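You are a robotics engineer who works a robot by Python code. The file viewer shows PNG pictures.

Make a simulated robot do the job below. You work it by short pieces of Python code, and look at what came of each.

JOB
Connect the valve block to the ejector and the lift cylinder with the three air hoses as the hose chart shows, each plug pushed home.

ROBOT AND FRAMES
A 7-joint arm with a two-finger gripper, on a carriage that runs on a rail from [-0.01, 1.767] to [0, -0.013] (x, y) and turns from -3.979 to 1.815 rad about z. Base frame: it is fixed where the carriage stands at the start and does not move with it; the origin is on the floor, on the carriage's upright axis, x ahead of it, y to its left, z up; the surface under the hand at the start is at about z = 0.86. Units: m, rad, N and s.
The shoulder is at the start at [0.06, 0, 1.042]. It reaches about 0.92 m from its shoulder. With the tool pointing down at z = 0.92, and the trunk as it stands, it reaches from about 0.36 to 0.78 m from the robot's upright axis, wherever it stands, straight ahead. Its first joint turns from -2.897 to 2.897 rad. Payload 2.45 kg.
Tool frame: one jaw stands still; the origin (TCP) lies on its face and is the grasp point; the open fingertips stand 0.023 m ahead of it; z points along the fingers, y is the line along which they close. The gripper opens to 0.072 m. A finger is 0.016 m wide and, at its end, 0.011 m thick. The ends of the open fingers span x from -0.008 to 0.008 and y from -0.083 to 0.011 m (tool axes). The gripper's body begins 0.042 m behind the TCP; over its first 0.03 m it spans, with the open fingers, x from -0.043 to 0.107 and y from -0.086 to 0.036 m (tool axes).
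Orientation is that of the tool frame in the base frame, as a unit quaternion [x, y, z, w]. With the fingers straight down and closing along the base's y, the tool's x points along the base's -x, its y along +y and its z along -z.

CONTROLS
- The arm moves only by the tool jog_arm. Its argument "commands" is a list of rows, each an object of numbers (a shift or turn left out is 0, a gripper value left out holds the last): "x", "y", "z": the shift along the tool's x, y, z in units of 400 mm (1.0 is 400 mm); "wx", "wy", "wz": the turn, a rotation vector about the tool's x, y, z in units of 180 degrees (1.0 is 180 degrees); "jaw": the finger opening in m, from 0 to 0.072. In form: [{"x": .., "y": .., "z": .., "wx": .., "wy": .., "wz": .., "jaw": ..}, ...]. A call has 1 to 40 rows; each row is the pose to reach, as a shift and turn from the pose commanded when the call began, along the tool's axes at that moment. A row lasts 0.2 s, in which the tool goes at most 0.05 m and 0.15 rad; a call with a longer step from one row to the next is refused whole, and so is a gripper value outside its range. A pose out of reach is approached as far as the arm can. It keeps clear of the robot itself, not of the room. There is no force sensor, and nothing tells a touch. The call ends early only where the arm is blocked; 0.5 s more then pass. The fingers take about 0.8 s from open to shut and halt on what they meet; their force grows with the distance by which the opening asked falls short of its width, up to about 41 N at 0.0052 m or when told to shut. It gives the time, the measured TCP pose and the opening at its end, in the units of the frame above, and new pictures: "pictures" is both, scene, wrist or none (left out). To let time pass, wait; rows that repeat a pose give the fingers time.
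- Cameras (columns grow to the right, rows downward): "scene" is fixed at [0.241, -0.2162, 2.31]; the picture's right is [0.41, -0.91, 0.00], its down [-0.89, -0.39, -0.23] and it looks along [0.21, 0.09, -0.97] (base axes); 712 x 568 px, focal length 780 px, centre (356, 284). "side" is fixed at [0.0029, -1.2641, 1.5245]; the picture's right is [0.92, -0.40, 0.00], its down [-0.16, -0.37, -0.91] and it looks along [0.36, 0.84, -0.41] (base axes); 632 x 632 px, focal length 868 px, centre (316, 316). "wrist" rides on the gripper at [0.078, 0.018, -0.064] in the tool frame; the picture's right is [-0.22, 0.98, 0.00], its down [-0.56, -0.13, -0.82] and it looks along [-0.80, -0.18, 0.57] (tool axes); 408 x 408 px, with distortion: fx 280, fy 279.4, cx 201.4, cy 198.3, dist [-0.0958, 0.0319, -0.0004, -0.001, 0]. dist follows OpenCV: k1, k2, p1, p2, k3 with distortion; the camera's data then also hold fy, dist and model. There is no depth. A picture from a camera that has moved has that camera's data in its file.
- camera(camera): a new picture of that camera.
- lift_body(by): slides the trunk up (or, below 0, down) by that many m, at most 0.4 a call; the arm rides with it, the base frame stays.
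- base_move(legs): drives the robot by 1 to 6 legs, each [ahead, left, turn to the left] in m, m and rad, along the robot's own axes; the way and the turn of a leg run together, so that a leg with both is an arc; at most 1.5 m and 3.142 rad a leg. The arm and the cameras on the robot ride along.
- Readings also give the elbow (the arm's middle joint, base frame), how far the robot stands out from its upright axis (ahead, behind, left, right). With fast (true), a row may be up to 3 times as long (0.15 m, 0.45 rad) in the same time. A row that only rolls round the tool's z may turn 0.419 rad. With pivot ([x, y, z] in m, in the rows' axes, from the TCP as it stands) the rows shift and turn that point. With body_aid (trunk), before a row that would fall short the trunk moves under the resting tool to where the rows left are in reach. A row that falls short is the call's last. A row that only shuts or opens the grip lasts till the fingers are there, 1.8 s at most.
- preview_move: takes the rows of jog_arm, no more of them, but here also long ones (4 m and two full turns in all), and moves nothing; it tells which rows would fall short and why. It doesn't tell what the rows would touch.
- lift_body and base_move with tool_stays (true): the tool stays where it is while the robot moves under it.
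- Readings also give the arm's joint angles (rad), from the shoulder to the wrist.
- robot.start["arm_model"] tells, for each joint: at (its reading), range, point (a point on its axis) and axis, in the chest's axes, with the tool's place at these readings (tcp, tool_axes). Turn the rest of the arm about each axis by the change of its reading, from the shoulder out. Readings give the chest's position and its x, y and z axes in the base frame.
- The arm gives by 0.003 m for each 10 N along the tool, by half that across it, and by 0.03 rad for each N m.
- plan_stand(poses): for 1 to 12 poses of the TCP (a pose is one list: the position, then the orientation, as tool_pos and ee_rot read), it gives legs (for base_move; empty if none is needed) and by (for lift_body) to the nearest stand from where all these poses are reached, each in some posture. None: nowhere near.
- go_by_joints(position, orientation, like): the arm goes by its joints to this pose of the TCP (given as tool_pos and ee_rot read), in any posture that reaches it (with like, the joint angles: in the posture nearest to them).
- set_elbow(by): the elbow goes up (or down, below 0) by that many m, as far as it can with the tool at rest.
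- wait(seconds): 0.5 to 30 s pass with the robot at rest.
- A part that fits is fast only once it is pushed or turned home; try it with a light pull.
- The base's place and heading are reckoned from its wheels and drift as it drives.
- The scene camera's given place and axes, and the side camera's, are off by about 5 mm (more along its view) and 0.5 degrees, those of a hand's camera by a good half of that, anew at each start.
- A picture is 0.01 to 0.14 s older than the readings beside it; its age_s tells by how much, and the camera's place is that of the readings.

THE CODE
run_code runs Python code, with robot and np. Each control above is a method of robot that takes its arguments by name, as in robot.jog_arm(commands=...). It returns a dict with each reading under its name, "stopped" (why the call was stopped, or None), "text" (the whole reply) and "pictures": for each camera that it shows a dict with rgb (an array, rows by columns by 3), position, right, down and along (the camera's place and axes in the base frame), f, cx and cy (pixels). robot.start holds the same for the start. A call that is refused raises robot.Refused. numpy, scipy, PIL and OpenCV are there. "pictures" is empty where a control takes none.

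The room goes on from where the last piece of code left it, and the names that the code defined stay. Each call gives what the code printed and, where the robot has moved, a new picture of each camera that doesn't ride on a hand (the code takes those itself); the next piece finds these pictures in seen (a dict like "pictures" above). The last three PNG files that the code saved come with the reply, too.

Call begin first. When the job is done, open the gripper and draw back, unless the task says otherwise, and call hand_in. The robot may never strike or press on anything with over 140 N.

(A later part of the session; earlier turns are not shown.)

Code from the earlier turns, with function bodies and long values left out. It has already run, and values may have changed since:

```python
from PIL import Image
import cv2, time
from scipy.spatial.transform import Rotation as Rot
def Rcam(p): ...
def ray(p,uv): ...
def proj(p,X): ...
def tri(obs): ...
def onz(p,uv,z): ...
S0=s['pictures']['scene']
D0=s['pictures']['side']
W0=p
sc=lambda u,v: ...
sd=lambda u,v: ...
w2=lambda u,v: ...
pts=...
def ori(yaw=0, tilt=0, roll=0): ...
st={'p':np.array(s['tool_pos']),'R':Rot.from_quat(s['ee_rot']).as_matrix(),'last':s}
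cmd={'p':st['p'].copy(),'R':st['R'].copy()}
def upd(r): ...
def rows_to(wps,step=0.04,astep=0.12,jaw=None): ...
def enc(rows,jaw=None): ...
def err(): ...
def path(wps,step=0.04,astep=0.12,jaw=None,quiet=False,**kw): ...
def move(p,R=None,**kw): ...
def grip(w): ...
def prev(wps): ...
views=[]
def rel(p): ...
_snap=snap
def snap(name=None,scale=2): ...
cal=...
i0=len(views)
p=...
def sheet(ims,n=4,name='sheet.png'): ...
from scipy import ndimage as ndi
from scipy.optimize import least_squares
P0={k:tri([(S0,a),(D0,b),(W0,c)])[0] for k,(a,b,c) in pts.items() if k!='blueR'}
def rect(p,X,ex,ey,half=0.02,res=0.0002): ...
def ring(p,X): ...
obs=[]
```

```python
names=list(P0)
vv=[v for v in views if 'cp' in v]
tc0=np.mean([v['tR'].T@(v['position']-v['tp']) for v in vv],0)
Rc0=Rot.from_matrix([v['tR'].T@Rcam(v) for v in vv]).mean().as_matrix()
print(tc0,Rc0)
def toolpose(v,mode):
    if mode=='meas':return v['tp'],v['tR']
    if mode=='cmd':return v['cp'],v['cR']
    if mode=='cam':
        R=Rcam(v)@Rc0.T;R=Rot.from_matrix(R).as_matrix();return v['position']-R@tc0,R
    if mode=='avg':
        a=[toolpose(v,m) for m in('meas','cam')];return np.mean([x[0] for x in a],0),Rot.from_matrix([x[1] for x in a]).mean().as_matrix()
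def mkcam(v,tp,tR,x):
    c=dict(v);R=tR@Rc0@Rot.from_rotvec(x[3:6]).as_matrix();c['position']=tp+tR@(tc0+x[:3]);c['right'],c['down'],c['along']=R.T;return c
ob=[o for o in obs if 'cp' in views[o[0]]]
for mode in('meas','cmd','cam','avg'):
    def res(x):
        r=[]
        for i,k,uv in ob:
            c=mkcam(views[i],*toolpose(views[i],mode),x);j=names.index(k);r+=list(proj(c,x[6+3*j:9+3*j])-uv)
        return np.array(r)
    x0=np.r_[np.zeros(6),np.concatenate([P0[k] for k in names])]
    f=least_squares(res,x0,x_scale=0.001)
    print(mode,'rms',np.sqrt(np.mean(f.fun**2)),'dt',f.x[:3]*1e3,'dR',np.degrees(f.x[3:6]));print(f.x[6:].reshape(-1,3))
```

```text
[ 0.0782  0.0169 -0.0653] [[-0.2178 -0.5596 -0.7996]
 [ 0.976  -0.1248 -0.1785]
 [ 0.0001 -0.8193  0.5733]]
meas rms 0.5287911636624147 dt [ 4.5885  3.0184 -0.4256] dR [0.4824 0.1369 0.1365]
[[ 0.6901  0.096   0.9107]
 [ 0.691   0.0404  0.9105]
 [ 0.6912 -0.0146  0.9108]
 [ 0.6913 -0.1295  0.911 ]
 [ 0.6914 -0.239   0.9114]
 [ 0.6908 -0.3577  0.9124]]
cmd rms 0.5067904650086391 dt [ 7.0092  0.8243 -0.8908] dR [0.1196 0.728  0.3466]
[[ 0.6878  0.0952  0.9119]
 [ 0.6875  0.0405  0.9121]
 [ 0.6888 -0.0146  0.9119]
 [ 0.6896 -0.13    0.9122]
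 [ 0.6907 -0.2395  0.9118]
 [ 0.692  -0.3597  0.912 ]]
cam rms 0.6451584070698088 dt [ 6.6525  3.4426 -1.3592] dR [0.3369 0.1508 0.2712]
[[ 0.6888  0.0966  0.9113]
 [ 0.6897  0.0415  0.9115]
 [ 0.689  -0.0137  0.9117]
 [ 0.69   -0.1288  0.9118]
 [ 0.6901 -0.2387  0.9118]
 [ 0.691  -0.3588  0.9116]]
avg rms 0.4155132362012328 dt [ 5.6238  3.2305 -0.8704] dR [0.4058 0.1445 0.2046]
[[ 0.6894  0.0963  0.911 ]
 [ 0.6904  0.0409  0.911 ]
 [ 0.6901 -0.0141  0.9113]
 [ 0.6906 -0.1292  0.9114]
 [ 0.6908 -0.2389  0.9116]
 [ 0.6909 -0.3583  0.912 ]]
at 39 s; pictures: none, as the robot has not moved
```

```python
xc=f.x[:6].copy(); PORT={k:f.x[6+3*j:9+3*j].copy() for j,k in enumerate(names)}
def fused(v):
    a=[toolpose(v,m) for m in(('meas','cam','cmd') if v.get('free',True) and 'cp' in v else('meas','cam'))]
    return np.mean([x[0] for x in a],0),Rot.from_matrix([x[1] for x in a]).mean().as_matrix()
def C(v): return mkcam(v,*fused(v),xc)
def toolcam(): return mkcam(views[0],np.zeros(3),np.eye(3),xc)
def lookpose(X,R,dist,uv=(150,95)):
    o,d=ray(toolcam(),uv);return np.array(X)-R@(o+d*dist),R
for k,(a,b) in dict(bL=((232,450),(163,434)),rL=((380,503),(311,477)),yL=((113,519),(47,489)),bR=((1078,670),(1157,687)),rR=((1185,873),(1262,903)),yR=((912,881),(988,912))).items():
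    A=onz(S0,sc(*a),0.868);B=onz(S0,sc(*b),0.868);print(k,A,B,np.degrees(np.arctan2(*(B-A)[1::-1])),np.linalg.norm(B-A))
X=np.array([0.612,-0.458,0.868])
L=[lookpose(X,ori(0,-10),0.17),lookpose(X,ori(-40,-10),0.17),lookpose(X,ori(-80,-25),0.17),lookpose(X,ori(-130,-10),0.17)]
for P,R in L:print(P)
prev(L)
```

```text
bL [0.5408 0.1037 0.868 ] [0.5325 0.1486 0.868 ] 100.45861809984892 0.04569459334012081
rL [0.5473 0.0027 0.868 ] [0.545 0.05  0.868] 92.7424106265612 0.047368429842593686
yL [0.4691 0.1532 0.868 ] [0.4698 0.2003 0.868 ] 89.19001636316379 0.04706082931570114
bR [ 0.6261 -0.4411  0.868 ] [ 0.636 -0.49   0.868] -78.56456019944353 0.04988462965550433
rR [ 0.5344 -0.5458  0.868 ] [ 0.5363 -0.5951  0.868 ] -87.79651965878274 0.04935052180554164
yR [ 0.462  -0.3946  0.868 ] [ 0.4633 -0.444   0.868 ] -88.50122382537245 0.04938953636993039
[ 0.6232 -0.4298  0.9398]
[ 0.6388 -0.4436  0.9398]
[ 0.6449 -0.4821  0.9345]
[ 0.6264 -0.4848  0.9398]
would fall short: row 1, 2, 3, 4 (row 1: the arm is stretched; short by 0.004 m and 0.017 rad; no clear posture reaches the last pose from here; it does with the tool turned by [-0.332, -0.401, -0.087] rad about the base axes; with body_aid the robot looks for a place from which the rows are in reach)
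at 39 s; pictures: scene, side
```

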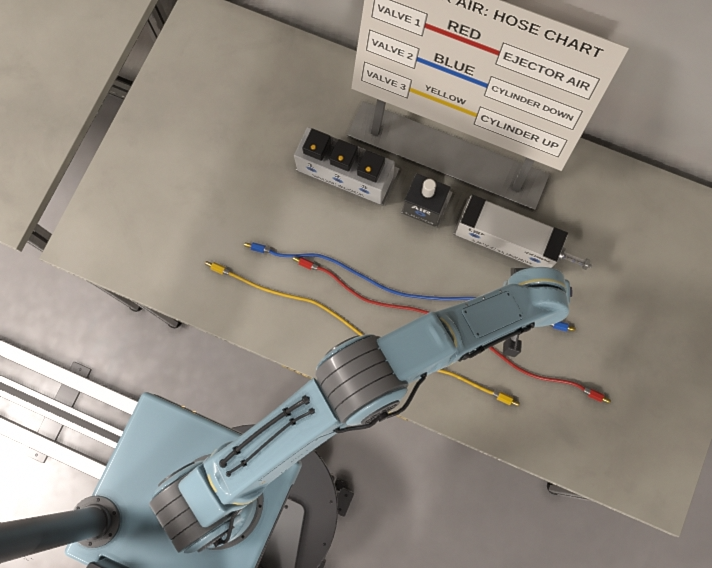

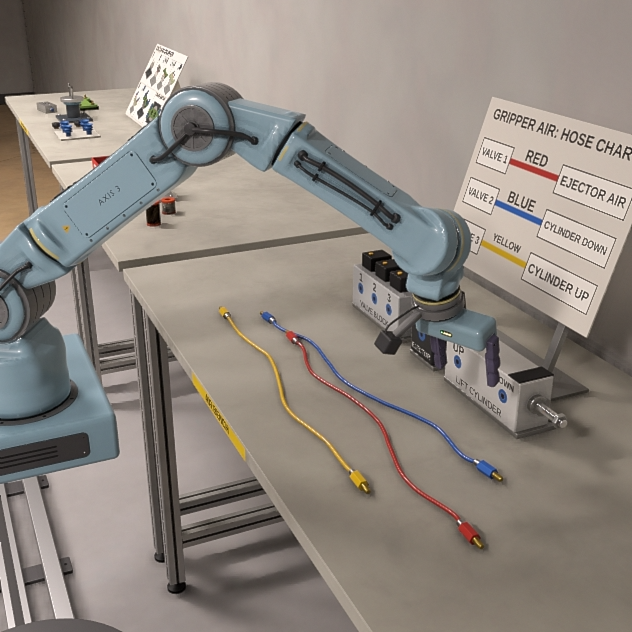

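```python
X=np.array([0.525,0.13,0.868])
L=[lookpose(X,ori(0,-10),0.165),lookpose(X,ori(45,-10),0.165),lookpose(X,ori(90,-25),0.165),lookpose(X,ori(135,-10),0.165),lookpose(X,ori(95,10),0.17)]
for P,R in L:print(P)
move((0.53,0.0,1.02),ori(0,0))
prev(L)
def settle(): upd(robot.wait(seconds=0.5))
def zoom(v,X,half=60,sc=5):
    u=proj(C(v),X);x0,y0=int(round(u[0]))-half,int(round(u[1]))-half
    return np.array(Image.fromarray(v['rgb']).crop((x0,y0,x0+2*half,y0+2*half)).resize((2*half*sc,2*half*sc),Image.BICUBIC))
i1=len(views)
for P,R in L:
    move(P,R);settle();snap()
sheet([zoom(v,X,60,4) for v in views[i1:]],3)
sheet([v['rgb'] for v in views[i1:]],3,'s2.png')
```

```text
[0.538  0.1568 0.9354]
[0.5152 0.1582 0.9354]
[0.4982 0.16   0.9297]
[0.4968 0.1202 0.9354]
[0.4981 0.1136 0.9394]
t 41.5 p [0.5312 0.0008 1.0207] err mm [1.2 0.8 0.7] deg [ 0.23  0.   -0.  ] w 0.0716
every row is in reach
t 43.0 p [0.5374 0.1567 0.9371] err mm [-0.6 -0.1  1.7] deg [-0.03 -0.02 -0.34] w 0.0716
t 45.3 p [0.5154 0.1598 0.9352] err mm [ 0.2  1.6 -0.2] deg [0.17 0.01 0.09] w 0.0716
t 47.6 p [0.499  0.1602 0.9317] err mm [0.8 0.2 2. ] deg [ 0.09  0.22 -0.13] w 0.0716
t 50.0 p [0.4972 0.1207 0.9367] err mm [0.4 0.5 1.3] deg [-0.07 -0.03 -0.21] w 0.0716
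t 52.4 p [0.4981 0.1132 0.9397] err mm [ 0.  -0.4  0.3] deg [ 0.15 -0.01 -0.12] w 0.0716
at 53 s; pictures: scene, side, sheet.png, s2.png
```

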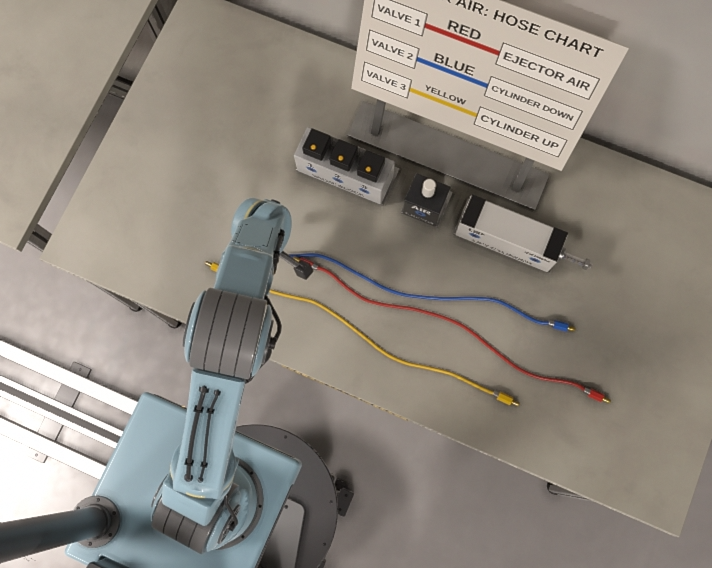

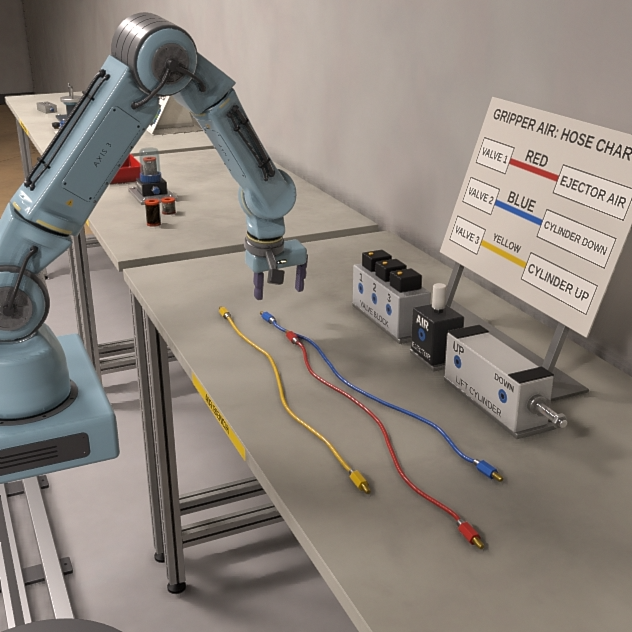

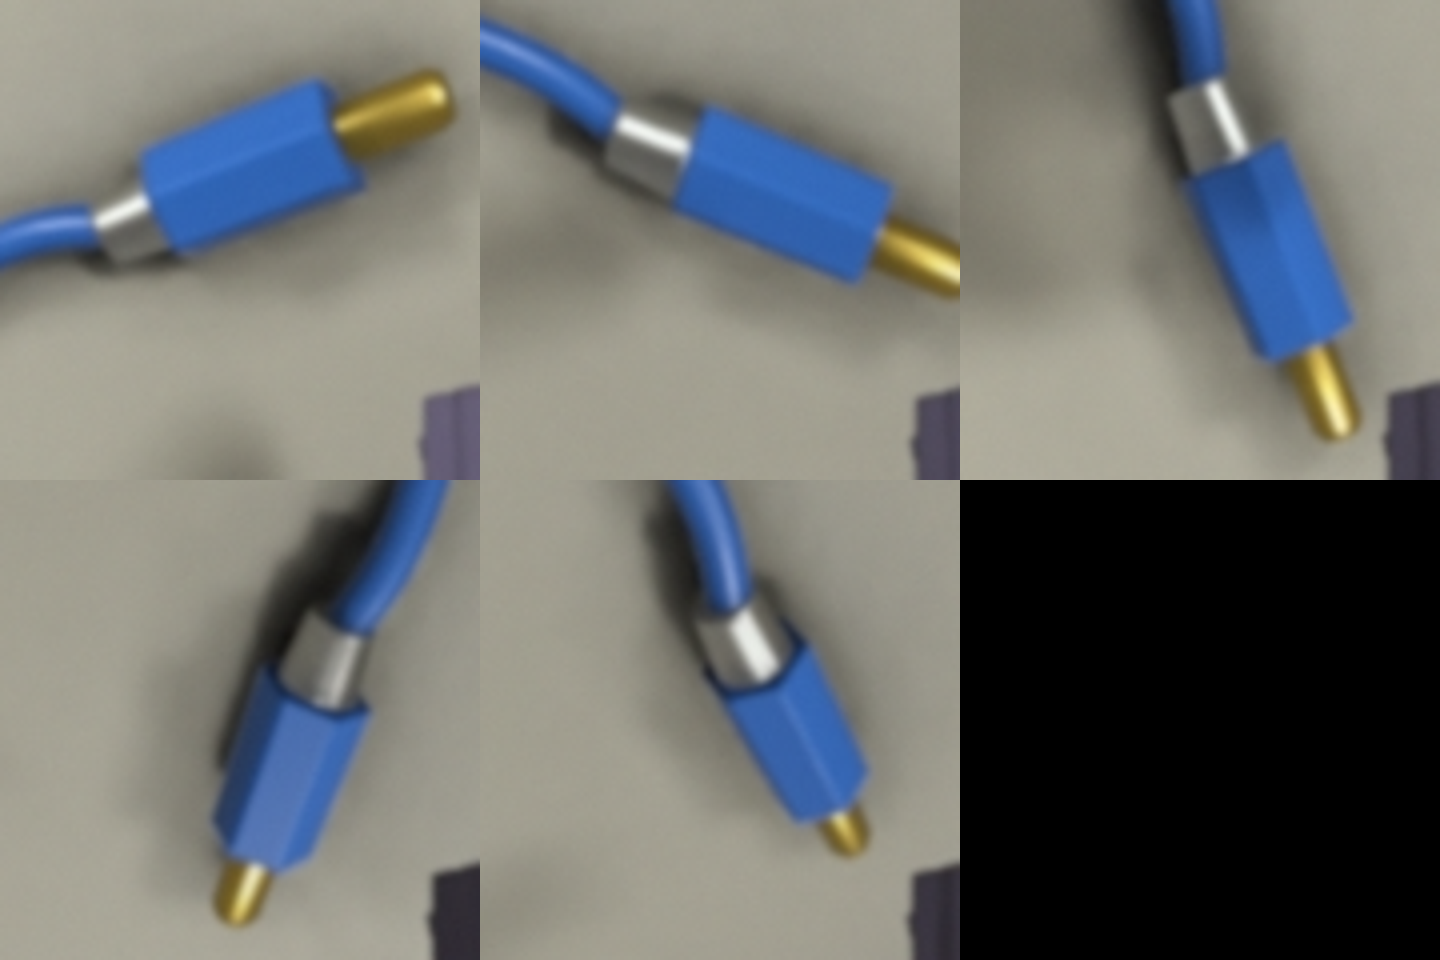

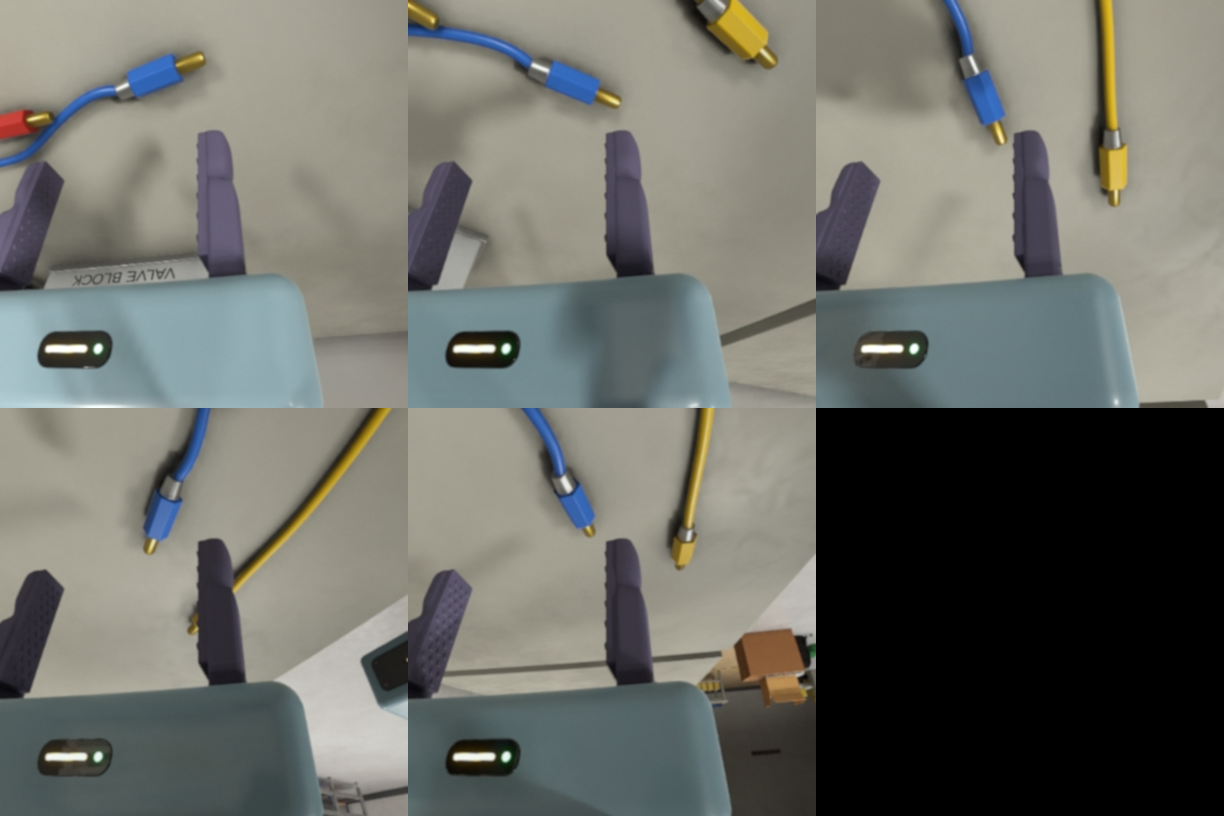

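```python
from scipy.spatial import ConvexHull
# plug frame: origin = centre of front face of hex body, +x to the tip
DIM=dict(r=0.0085,L=0.028,rs=0.004,ls=0.016,rf=0.006,rf2=0.0048,lf=0.01)
def plugR(yaw,pitch,roll): return Rot.from_euler('ZYX',[yaw,-pitch,roll]).as_matrix()
_a=np.arange(6)*np.pi/3;_b=np.arange(20)*np.pi/10
def parts(D):
    hexr=np.c_[np.zeros(6),np.cos(_a),np.sin(_a)];cr=np.c_[np.zeros(20),np.cos(_b),np.sin(_b)];ex=np.array([1.,0,0])
    body=np.r_[hexr*D['r'],hexr*D['r']-ex*D['L']]
    stem=np.concatenate([cr*D['rs']]+[cr*D['rs']*np.cos(t)+ex*(D['ls']-D['rs']+D['rs']*np.sin(t)) for t in np.radians([0,20,40,60,80])])
    fer=np.r_[cr*D['rf']-ex*D['L'],cr*D['rf2']-ex*(D['L']+D['lf'])]
    return body,stem,fer
def sdpoly(uv,G):
    h=ConvexHull(uv).equations;return (G@h[:,:2].T+h[:,2]).max(1)
def chroma(rgb):
    f=rgb.astype(float);S=f.sum(-1)+60
    return np.stack([(f[...,0]-f[...,2])/S,(f[...,1]-0.5*(f[...,0]+f[...,2]))/S],-1)
def alphas(c,O,R,D,G,sig=0.6):
    b,s_,fe=[1/(1+np.exp(np.clip(sdpoly(proj(c,O+P@R.T),G)/sig,-30,30))) for P in parts(D)]
    cx=(R.T@(c['position']-O))[0]
    if cx>0: b=b*(1-s_)
    else: s_=s_*(1-b)
    if cx<-D['L']: b=b*(1-fe)
    return b,s_
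def roi(c,O,R,D,m=5,excl=None):
    yy,xx=np.mgrid[:c['rgb'].shape[0],:c['rgb'].shape[1]];G=np.c_[xx.ravel(),yy.ravel()].astype(float)
    b,s_,fe=[proj(c,O+P@R.T) for P in parts(D)];al=np.r_[b,s_];lo,hi=al.min(0)-m-1,al.max(0)+m+1
    G=G[((G>=lo)&(G<=hi)).all(1)]
    k=(np.minimum(sdpoly(b,G),sdpoly(s_,G))<m)
    if excl is not None:k&=~excl[G[:,1].astype(int),G[:,0].astype(int)]
    G=G[k];return G,chroma(c['rgb'])[G[:,1].astype(int),G[:,0].astype(int)]
def viewres(c,O,R,D,G,I,sig=0.6):
    b,s_=alphas(c,O,R,D,G,sig);A=np.c_[np.ones(len(G)),b,s_]
    co=np.linalg.solve(A.T@A+1e-3*np.eye(3),A.T@I);return (A@co-I).ravel()
def draw(c,O,R,D,half=50,sc=5,at=None):
    u=proj(c,O if at is None else at);x0,y0=int(round(u[0]))-half,int(round(u[1]))-half
    im=np.array(Image.fromarray(c['rgb']).crop((x0,y0,x0+2*half,y0+2*half)).resize((2*half*sc,2*half*sc),Image.BICUBIC))
    for P in parts(D):
        uv=proj(c,O+P@R.T);uv=uv[ConvexHull(uv).vertices];q=((uv-[x0,y0]+0.5)*sc-0.5)
        cv2.polylines(im,[np.round(q*16).astype(np.int32)],True,(0,255,0),1,cv2.LINE_AA,4)
    return im
def fitplug(vs,O,ang,freeD=(),shift=0.5,fixz=None,pitchsig=0.1):
    cs=[C(v) for v in vs];D=dict(DIM);n=len(cs)
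    x=np.r_[np.array(O)*1e3,np.degrees(ang),[D[k]*1e3 for k in freeD],np.zeros(2*n)];nd=len(freeD)
    def un(x):
        D2=dict(D);D2.update({k:x[6+i]*1e-3 for i,k in enumerate(freeD)})
        cc=[dict(c,cx=c['cx']+x[6+nd+2*i],cy=c['cy']+x[7+nd+2*i]) for i,c in enumerate(cs)]
        return x[:3]*1e-3,plugR(*np.radians(x[3:6])),D2,cc
    for m,sig in((14,2.5),(7,1.),(4,0.6)):
        O_,R_,D_,cc=un(x);ro=[roi(c,O_,R_,D_,m,FM(c)) for c in cc]
        def res(x):
            O_,R_,D_,cc=un(x)
            r=[viewres(c,O_,R_,D_,G,I,sig) for c,(G,I) in zip(cc,ro)]
            r+=[x[6+nd:]*shift,[x[4]*pitchsig*0.1,x[5]*0.003]]
            if fixz is not None:r+=[[(x[2]-fixz*1e3)*1.0]]
            return np.concatenate(r)
        x=least_squares(res,x,diff_step=None,x_scale=1.,max_nfev=25,jac='2-point').x
    O_,R_,D_,cc=un(x);print('O',O_,'ypr',x[3:6].round(1),{k:round(D_[k]*1e3,2) for k in freeD},'shifts',x[6+nd:].round(1))
    sheet([draw(c,O_,R_,D_,50,4) for c in cc],min(3,n),'fit.png')
    return O_,np.radians(x[3:6]),D_
fm=np.zeros((408,408),np.uint8);cv2.fillPoly(fm,[np.array([(195,129),(226,127),(237,150),(249,272),(408,272),(408,408),(0,408),(0,272),(194,272)])],1)
def FM(c): return fm>0
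def zpt(i,u,v,X=np.array([0.525,0.13,0.868])):
    c=C(views[i1+i]);uu=proj(c,X);return c,(int(round(uu[0]))-60+u/4-.5,int(round(uu[1]))-60+v/4-.5)
T=tri([zpt(0,425,97),zpt(2,1337-960,415),zpt(3,238,903-480),zpt(4,848-480,835-480)]);print(T)
dirv=np.array([np.cos(np.radians(100)),np.sin(np.radians(100)),0])
t=time.time();O,ang,D=fitplug(views[i1:i1+5],T[0]-dirv*0.012,np.radians([100,0,0]),freeD=('r','L','rs','ls'));print(time.time()-t)
```

```text
(array([0.5124, 0.1588, 0.866 ]), array([0.0005, 0.0006, 0.0001, 0.0005]))
O [0.5143 0.1473 0.8655] ypr [98.4  0.2 -1.2] {'r': np.float64(7.59), 'L': np.float64(26.39), 'rs': np.float64(3.78), 'ls': np.float64(15.57)} shifts [ 0.2  0.3  1.   0.1 -0.2 -1.1  0.3 -0.2  0.   0.5]
24.04263710975647
at 53 s; pictures: fit.png
```

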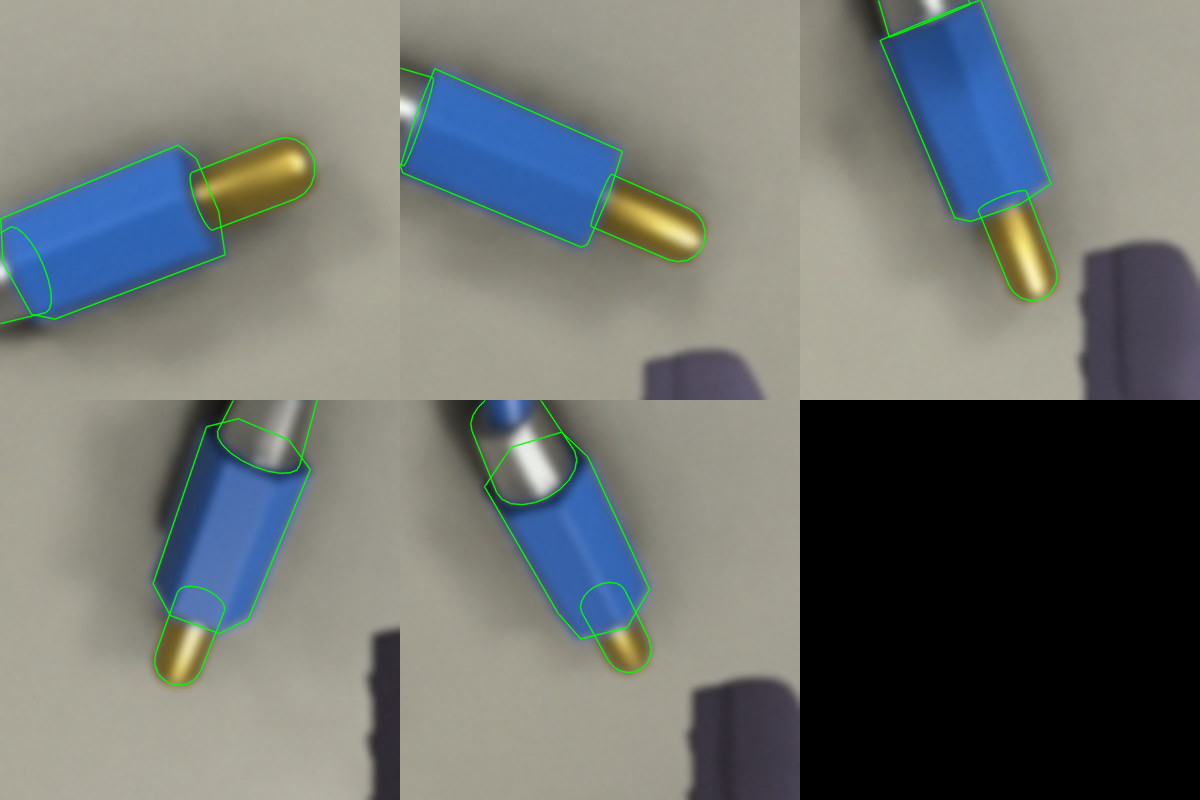

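```python
DIM.update(r=0.00755,L=0.0263,rs=0.00375,ls=0.0155)
def box(im,c,lo,hi,x0,y0,sc,col):
    V=np.array([[x,y,z] for x in(lo[0],hi[0]) for y in(lo[1],hi[1]) for z in(lo[2],hi[2])]);q=(proj(c,V)-[x0,y0]+.5)*sc-.5
    for i in range(8):
        for b in(1,2,4):
            if not i&b:cv2.line(im,tuple(np.round(q[i]).astype(int).tolist()),tuple(np.round(q[i|b]).astype(int).tolist()),col,1,cv2.LINE_AA)
v=views[i1];im=np.array(Image.fromarray(v['rgb']).crop((0,100,300,320)).resize((1500,1100),Image.BICUBIC))
tcm=toolcam();box(im,tcm,(-.008,0,0),(.008,.011,.023),0,100,5,(0,255,0));box(im,tcm,(-.008,-.083,0),(.008,-.072,.023),0,100,5,(0,255,0))
Image.fromarray(im).save('a.png')
o,d=ray(tcm,(200,277));print('body edge',o+d*(-0.042-o[2])/d[2],tcm['position'])
print('button1',tri([(C(views[2]),(276,196)),(C(views[3]),(681-408,227)),(C(views[4]),(1085-816,229)),(C(views[5]),(1537-1224,205)),(C(views[6]),(308,578-408))]))
print('button3',tri([(C(views[2]),(126,215)),(C(views[3]),(545-408,223)),(C(views[5]),(1401-1224,222)),(C(views[6]),(181,655-408))]))
print('sol1 front top right corner',tri([(C(views[2]),(304,194)),(C(views[3]),(704-408,228)),(C(views[5]),(1561-1224,194))]))
for a,b in(('V1','V3'),('UP','DOWN'),('V1','DOWN')):d=PORT[a]-PORT[b];print(a,b,np.degrees(np.arctan2(-d[0],d[1])))
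```

```text
body edge [ 0.0174  0.005  -0.042 ] [ 0.0839  0.0201 -0.0662]
button1 (array([0.7086, 0.0969, 0.9773]), array([0.0004, 0.0003, 0.0004, 0.0006, 0.0003]))
button3 (array([ 0.7082, -0.013 ,  0.9774]), array([0.0001, 0.0004, 0.0002, 0.0006]))
sol1 front top right corner (array([0.6954, 0.112 , 0.9806]), array([0.0017, 0.0017, 0.002 ]))
V1 V3 0.35466533375580495
UP DOWN 0.07730952775836694
V1 DOWN 0.18763063398743468
at 53 s; pictures: a.png
```

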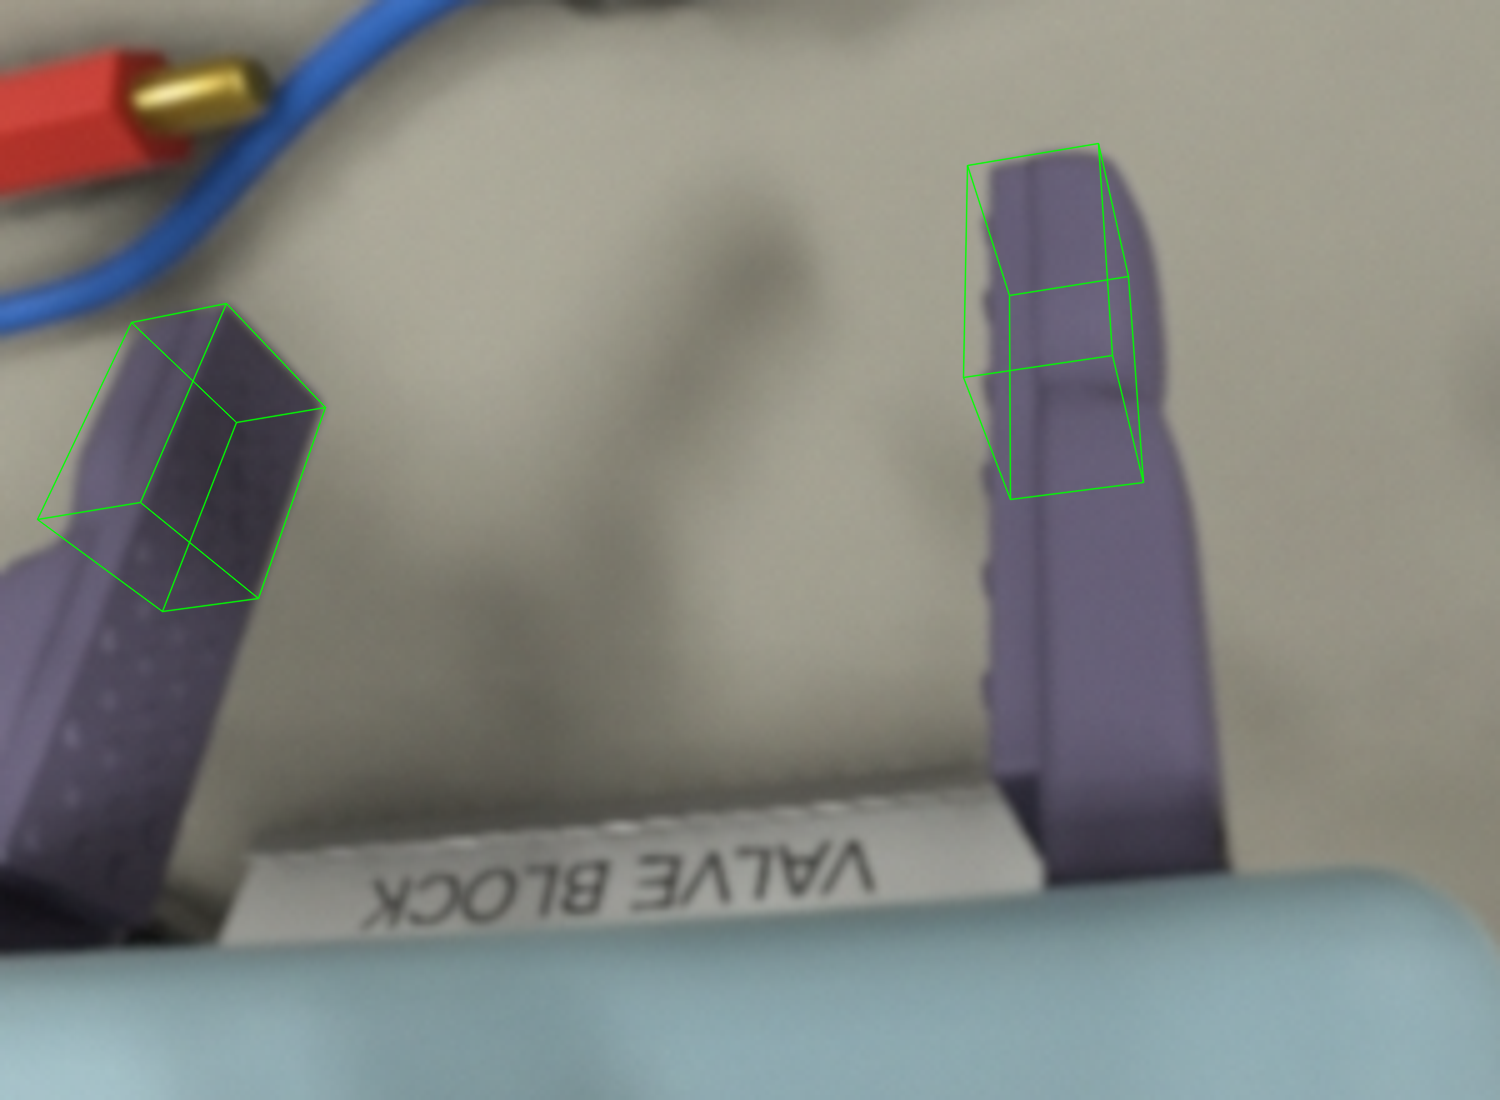

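```python
def refine_single(v,O,ang):
    # per-view image shift/rotation-free: best shift only
    c=C(v);R=plugR(*ang);G,I=roi(c,O,R,DIM,4,FM(c))
    f=least_squares(lambda s_:viewres(dict(c,cx=c['cx']+s_[0],cy=c['cy']+s_[1]),O,R,DIM,G,I),[0.01,0.01],diff_step=None)
    return proj(c,O-R[:,0]*0.005)+f.x
allobs=list(ob)
for i in range(i1,i1+5): allobs.append((i,'bL',refine_single(views[i],O,ang)))
PT=dict(PORT);PT['bL']=O-plugR(*ang)[:,0]*0.005
def BA(allobs,PT,x0c):
    nm=list(PT);vi=sorted({o[0] for o in allobs});base={i:fused(views[i]) for i in vi};n0=6+3*len(nm)
    byv={i:[(nm.index(k),uv) for j,k,uv in allobs if j==i] for i in vi}
    def res(x):
        r=[];X=x[6:n0].reshape(-1,3)
        for a,i in enumerate(vi):
            d=x[n0+6*a:n0+6*a+6];tp,tR=base[i]
            c=mkcam(views[i],tp+d[:3],Rot.from_rotvec(d[3:]).as_matrix()@tR,x)
            r+=[((proj(c,X[[j for j,_ in byv[i]]]).reshape(-1,2)-np.array([u for _,u in byv[i]]))/0.2).ravel(),d[:3]/0.0004,d[3:]/0.0015]
        r+=[x[:3]/0.004,x[3:6]/0.006]
        return np.concatenate(r)
    f=least_squares(res,np.r_[x0c,np.concatenate([PT[k] for k in nm]),np.zeros(6*len(vi))],x_scale=0.001)
    cov=np.linalg.inv(f.jac.T@f.jac);sg=np.sqrt(np.diag(cov))
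    print('chi2',2*f.cost,'dof',len(f.fun)-len(f.x),'dt',f.x[:3]*1e3,sg[:3]*1e3,'dR',np.degrees(f.x[3:6]),np.degrees(sg[3:6]))
    out={k:f.x[6+3*j:9+3*j].copy() for j,k in enumerate(nm)}
    for j,k in enumerate(nm):print(k,out[k],(sg[6+3*j:9+3*j]*1e3).round(2))
    return f.x[:6].copy(),out
xc,PT=BA(allobs,PT,xc)
v=views[i1];im=np.array(Image.fromarray(v['rgb']).crop((0,100,300,320)).resize((1500,1100),Image.BICUBIC))
tcm=toolcam();box(im,tcm,(-.008,0,0),(.008,.011,.023),0,100,5,(0,255,0));box(im,tcm,(-.008,-.083,0),(.008,-.072,.023),0,100,5,(0,255,0))
Image.fromarray(im).save('a.png');print(tcm['position'])
```

```text
chi2 23.90015982239786 dof 57 dt [ 6.0177  1.8547 -1.1291] [0.3879 0.5054 0.5708] dR [0.2552 0.4528 0.2537] [0.0989 0.1101 0.0664]
V1 [0.6891 0.0958 0.9118] [0.52 0.36 0.58]
V2 [0.6896 0.0406 0.9117] [0.49 0.34 0.57]
V3 [ 0.6898 -0.0144  0.9119] [0.41 0.33 0.52]
AIR [ 0.6906 -0.1294  0.912 ] [0.41 0.36 0.51]
UP [ 0.6911 -0.2393  0.9121] [0.44 0.32 0.53]
DOWN [ 0.6915 -0.359   0.9123] [0.66 0.37 0.63]
bL [0.5152 0.1421 0.8669] [0.26 0.29 0.86]
[ 0.0842  0.0187 -0.0665]
at 53 s; pictures: a.png
```

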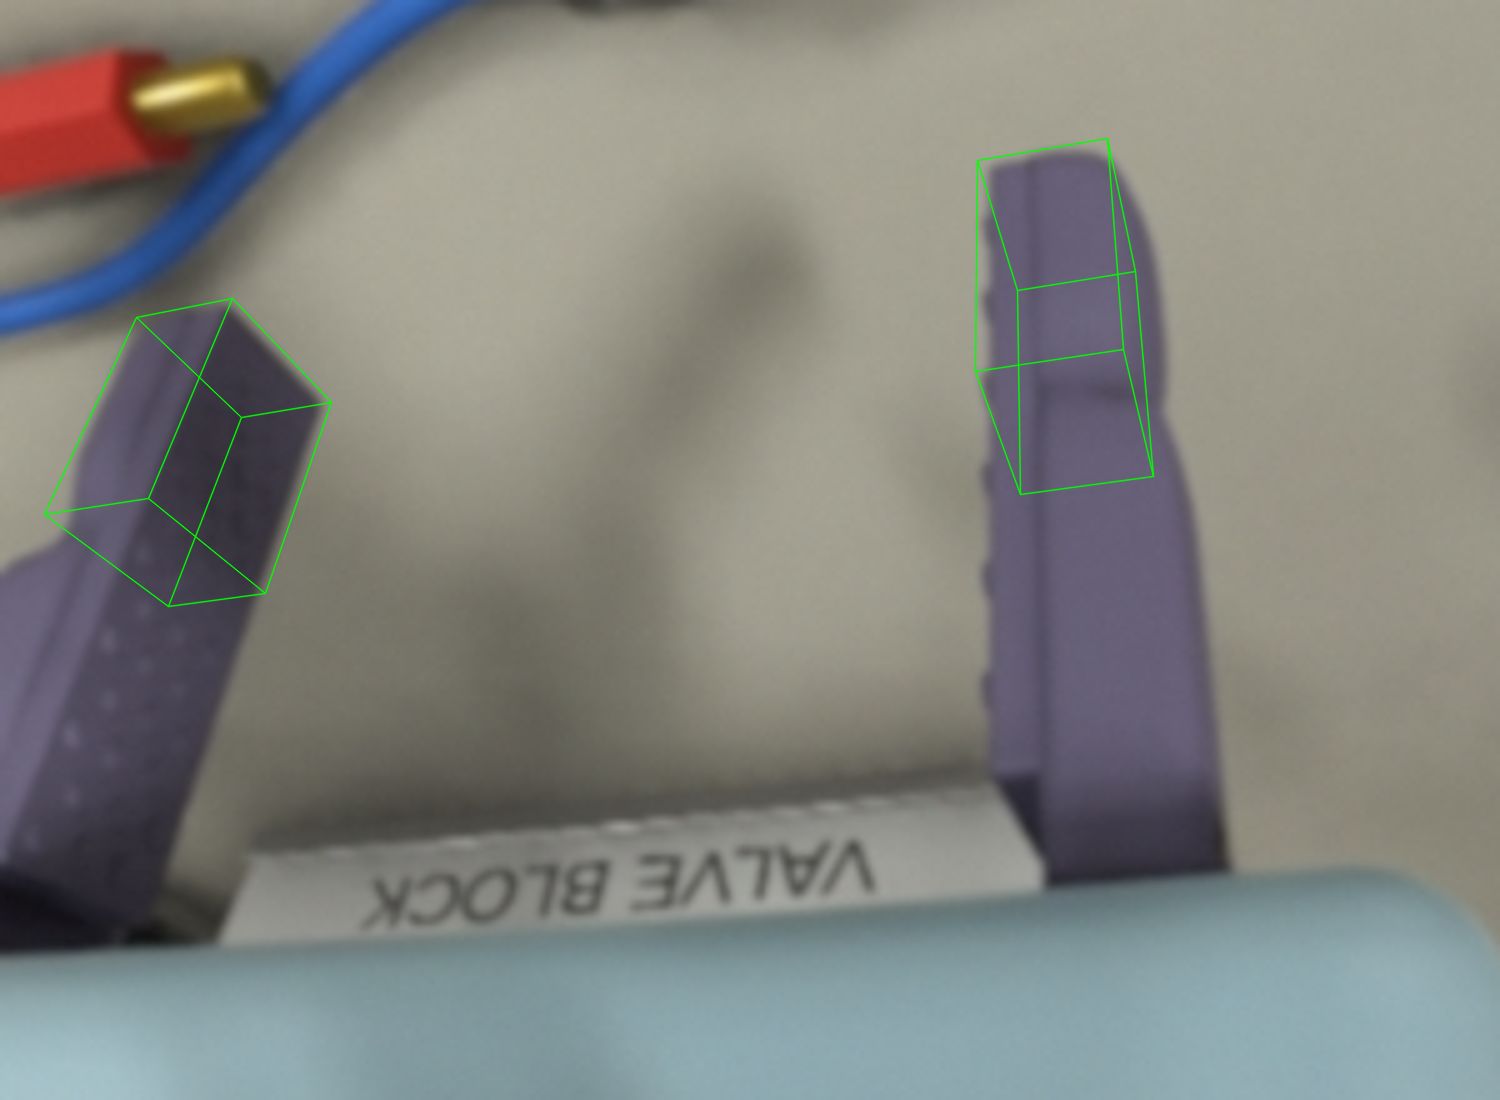

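```python
PORT={k:PT[k].copy() for k in names}
ZT=0.860;ZA=ZT+0.0065;TILT=15
def grasp_pose(O,yaw,gap=0.0015,a=0.015,clear=0.001,tilt=TILT,zt=ZT):
    R=ori(np.degrees(yaw),tilt);d=np.array([np.cos(yaw),np.sin(yaw),0]);g=np.array([O[0],O[1],zt+0.0065])-a*d
    th=np.radians(tilt);below=0.0065-clear-0.008*np.sin(th)
    gt=np.array([0,-(0.0075+gap),0.023-below/np.cos(th)])
    return g-R@gt,R
O=PT['bL']+plugR(*ang)[:,0]*0.005
Pg,Rg=grasp_pose(O,ang[0]);print(O,Pg)
move(Pg+[0,0,0.05],Rg,jaw=0.032);move(Pg+[0,0,0.018],Rg,step=0.02);settle();v=snap()
Image.fromarray(draw(C(v),O,plugR(*ang),DIM,80,6)).save('a.png')
```

```text
[0.5145 0.1471 0.8669] [0.5085 0.1259 0.8853]
t 53.7 p [0.5087 0.1269 0.9351] err mm [ 0.2  1.  -0.2] deg [ 0.09 -0.21  0.1 ] w 0.032
t 54.6 p [0.5086 0.1264 0.9043] err mm [0.1 0.5 1. ] deg [ 0.18 -0.13  0.2 ] w 0.032
at 55 s; pictures: scene, side, a.png
```

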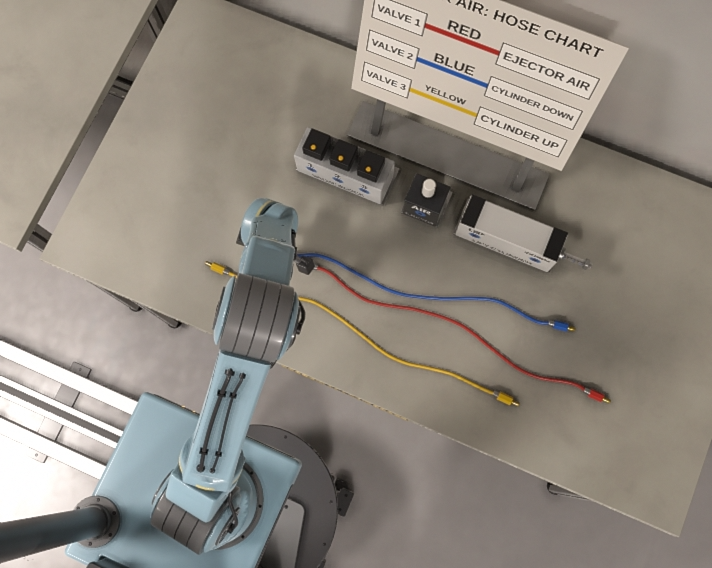

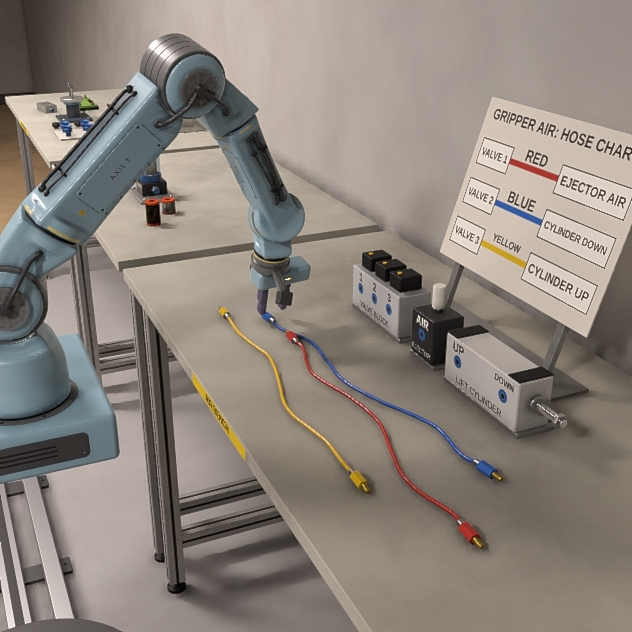

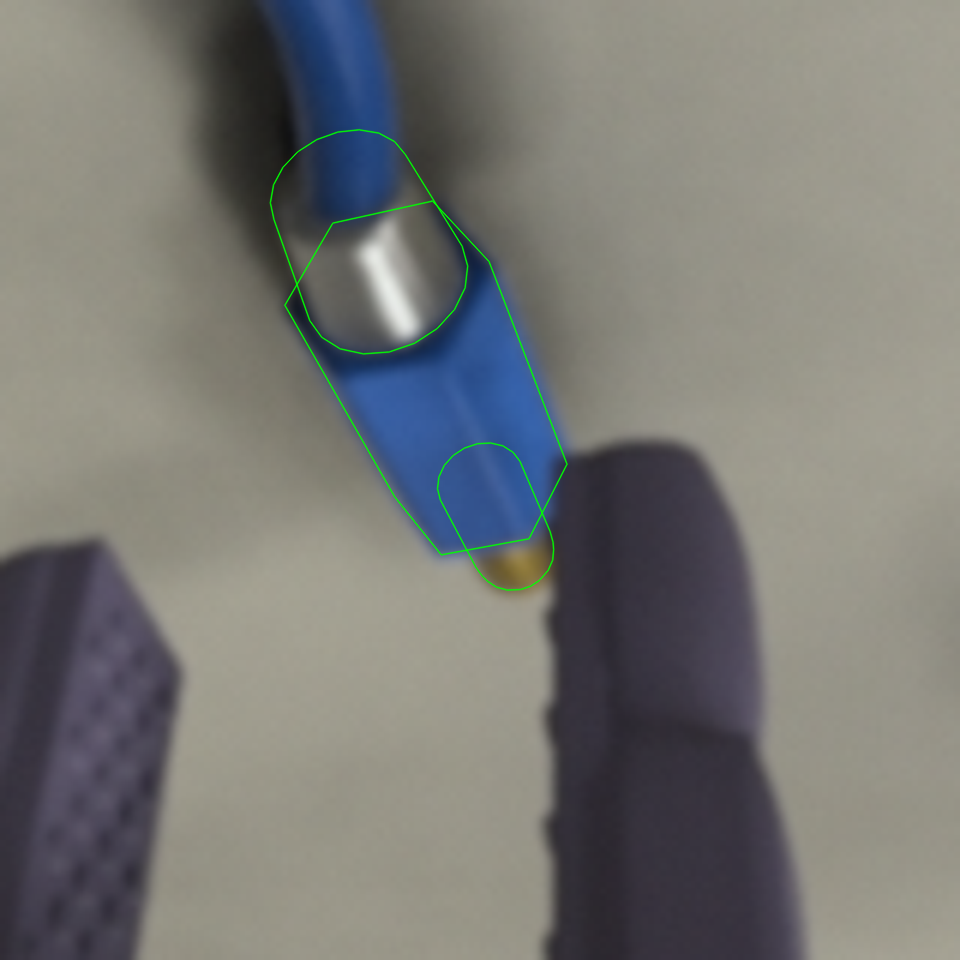

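```python
move(Pg,Rg,step=0.008);settle();v1=snap();print(err())
grip(0.019);grip(0.0);settle();v2=snap();v2['free']=False
tp,tR=fused(v2);print('TCP',tp)
move(Pg+[0,0,0.03],Rg,step=0.015);settle();v3=snap()
def crop(v,x0=110,y0=60,n=130,sc=5): return np.array(Image.fromarray(v['rgb']).crop((x0,y0,x0+n,y0+n)).resize((n*sc,n*sc),Image.BICUBIC))
sheet([draw(C(v1),O,plugR(*ang),DIM,65,4),draw(C(v2),O,plugR(*ang),DIM,65,4),crop(v3,sc=4)],3,'a.png')
```

```text
t 56.0 p [0.5093 0.1273 0.8858] err mm [0.8 1.4 0.5] deg [ 0.18 -0.13  0.2 ] w 0.032
(array([0.0008, 0.0014, 0.0008]), array([ 0.1776, -0.134 ,  0.1953]))
w 0.0186 err [0.8 1.4 0.8] [ 0.18 -0.13  0.2 ] None
w 0.0146 err [0.8 1.4 0.7] [ 0.18 -0.13  0.2 ] None
TCP [0.509  0.1264 0.8853]
t 59.4 p [0.5102 0.1263 0.9177] err mm [1.7 0.4 2.4] deg [ 0.18 -0.13  0.2 ] w 0.0146
at 60 s; pictures: scene, side, a.png
```

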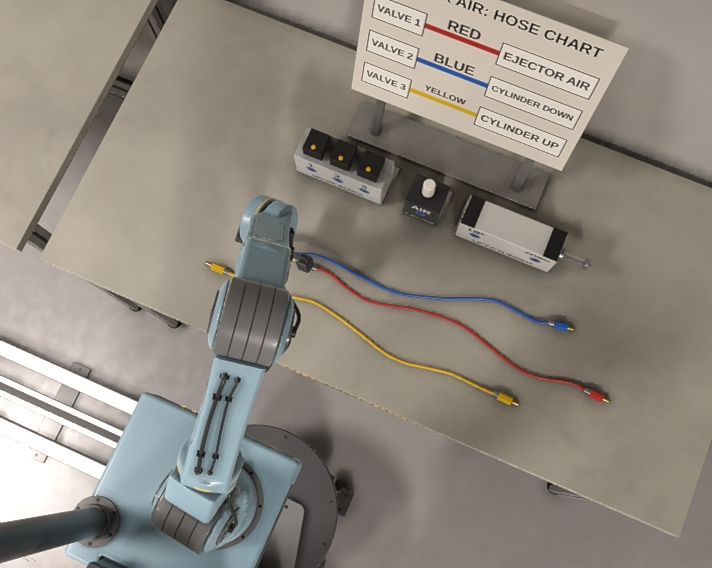

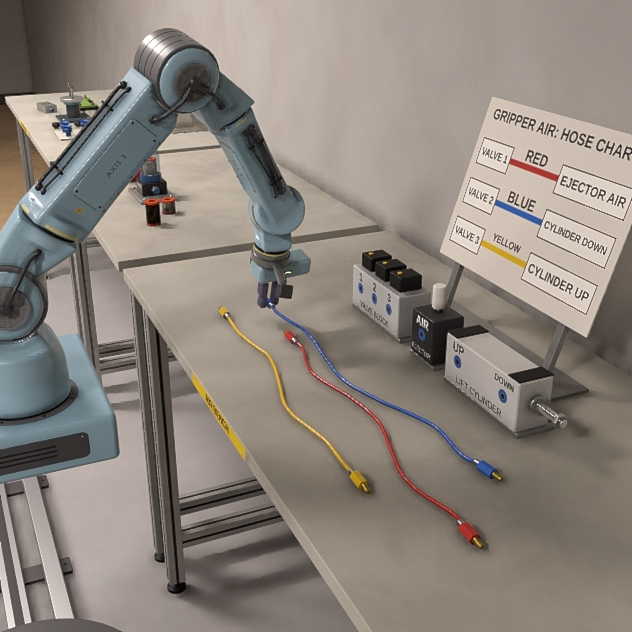

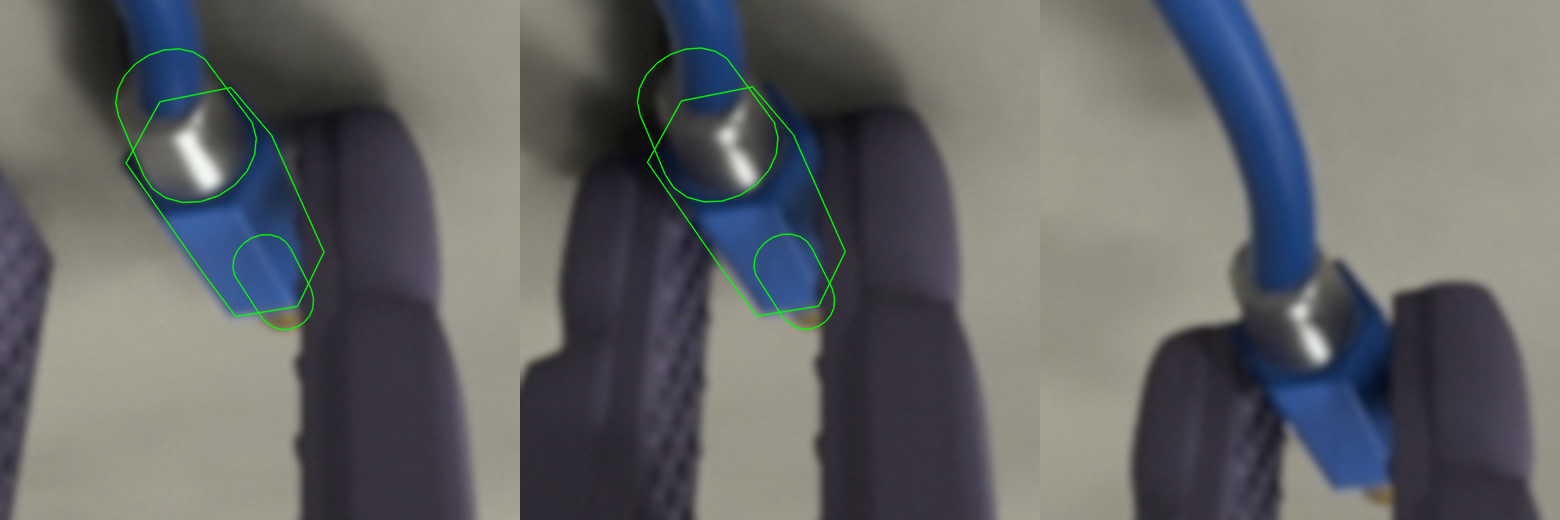

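```python
def inhand(v2,O,yaw):
    tp,tR=fused(v2);Ot=tR.T@(O-tp);Ot[1]=-v2['w']/2
    d=tR.T@np.array([np.cos(yaw),np.sin(yaw),0]);d[1]=0;d/=np.linalg.norm(d)
    ey=np.array([0,1.,0]);return Ot,np.c_[d,ey,np.cross(d,ey)]
Ot,Rt=inhand(v2,O,ang[0]);print(Ot,Rt)
def TC(v):
    c=toolcam();c['rgb']=v['rgb'];return c
PYAW=np.radians(0.3);NRM=np.array([np.cos(PYAW),np.sin(PYAW),0])
def port_pose(k,back,dy=0,dz=0):
    # back: distance of the body's front face from the port face
    R=plugR(PYAW,0,0)@Rt.T;return PORT[k]-NRM*back+[0,dy,dz]-R@Ot,R
P,R=port_pose('V2',0.035)
path([(np.array([0.56,0.09,0.935]),ori(55,15)),(P+[-0.03,0,0.003],R),(P,R)],step=0.025,astep=0.1);settle();v=snap()
def showhand(v,k=None,half=65,sc=5):
    im=draw(TC(v),Ot,Rt,DIM,half,sc)
    if k:
        u=proj(toolcam(),Ot);x0,y0=int(round(u[0]))-half,int(round(u[1]))-half
        t=np.linspace(0,2*np.pi,40)
        for r_ in(0.0102,0.0047):
            W=PORT[k]+r_*np.c_[-np.cos(t)*NRM[1],np.cos(t)*NRM[0],np.sin(t)];q=(proj(C(v),W)-[x0,y0]+.5)*sc-.5
            cv2.polylines(im,[np.round(q*16).astype(np.int32)],True,(255,0,0),1,cv2.LINE_AA,4)
    return im
sheet([showhand(v3),showhand(v,'V2')],2,'a.png')
def sideshot(): return robot.camera(camera='side')['pictures']['side']
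def sidecrop(p,X,half=40,sc=8,off=(0,0)):
    u=proj(p,X)+off;x0,y0=int(round(u[0]))-half,int(round(u[1]))-half
    return np.array(Image.fromarray(p['rgb']).crop((x0,y0,x0+2*half,y0+2*half)).resize((2*half*sc,2*half*sc),Image.BICUBIC))
Image.fromarray(sidecrop(sideshot(),PORT['V2'],50,8)).save('b.png')
```

```text
[-0.0141 -0.0073  0.0229] [[-0.9653  0.     -0.261 ]
 [ 0.      1.      0.    ]
 [ 0.261   0.     -0.9653]]
t 64.4 p [0.6351 0.048  0.9316] err mm [0.1 0.4 1.5] deg [ 0.07 -0.04  0.06] w 0.0146
at 65 s; pictures: scene, side, a.png, b.png
```

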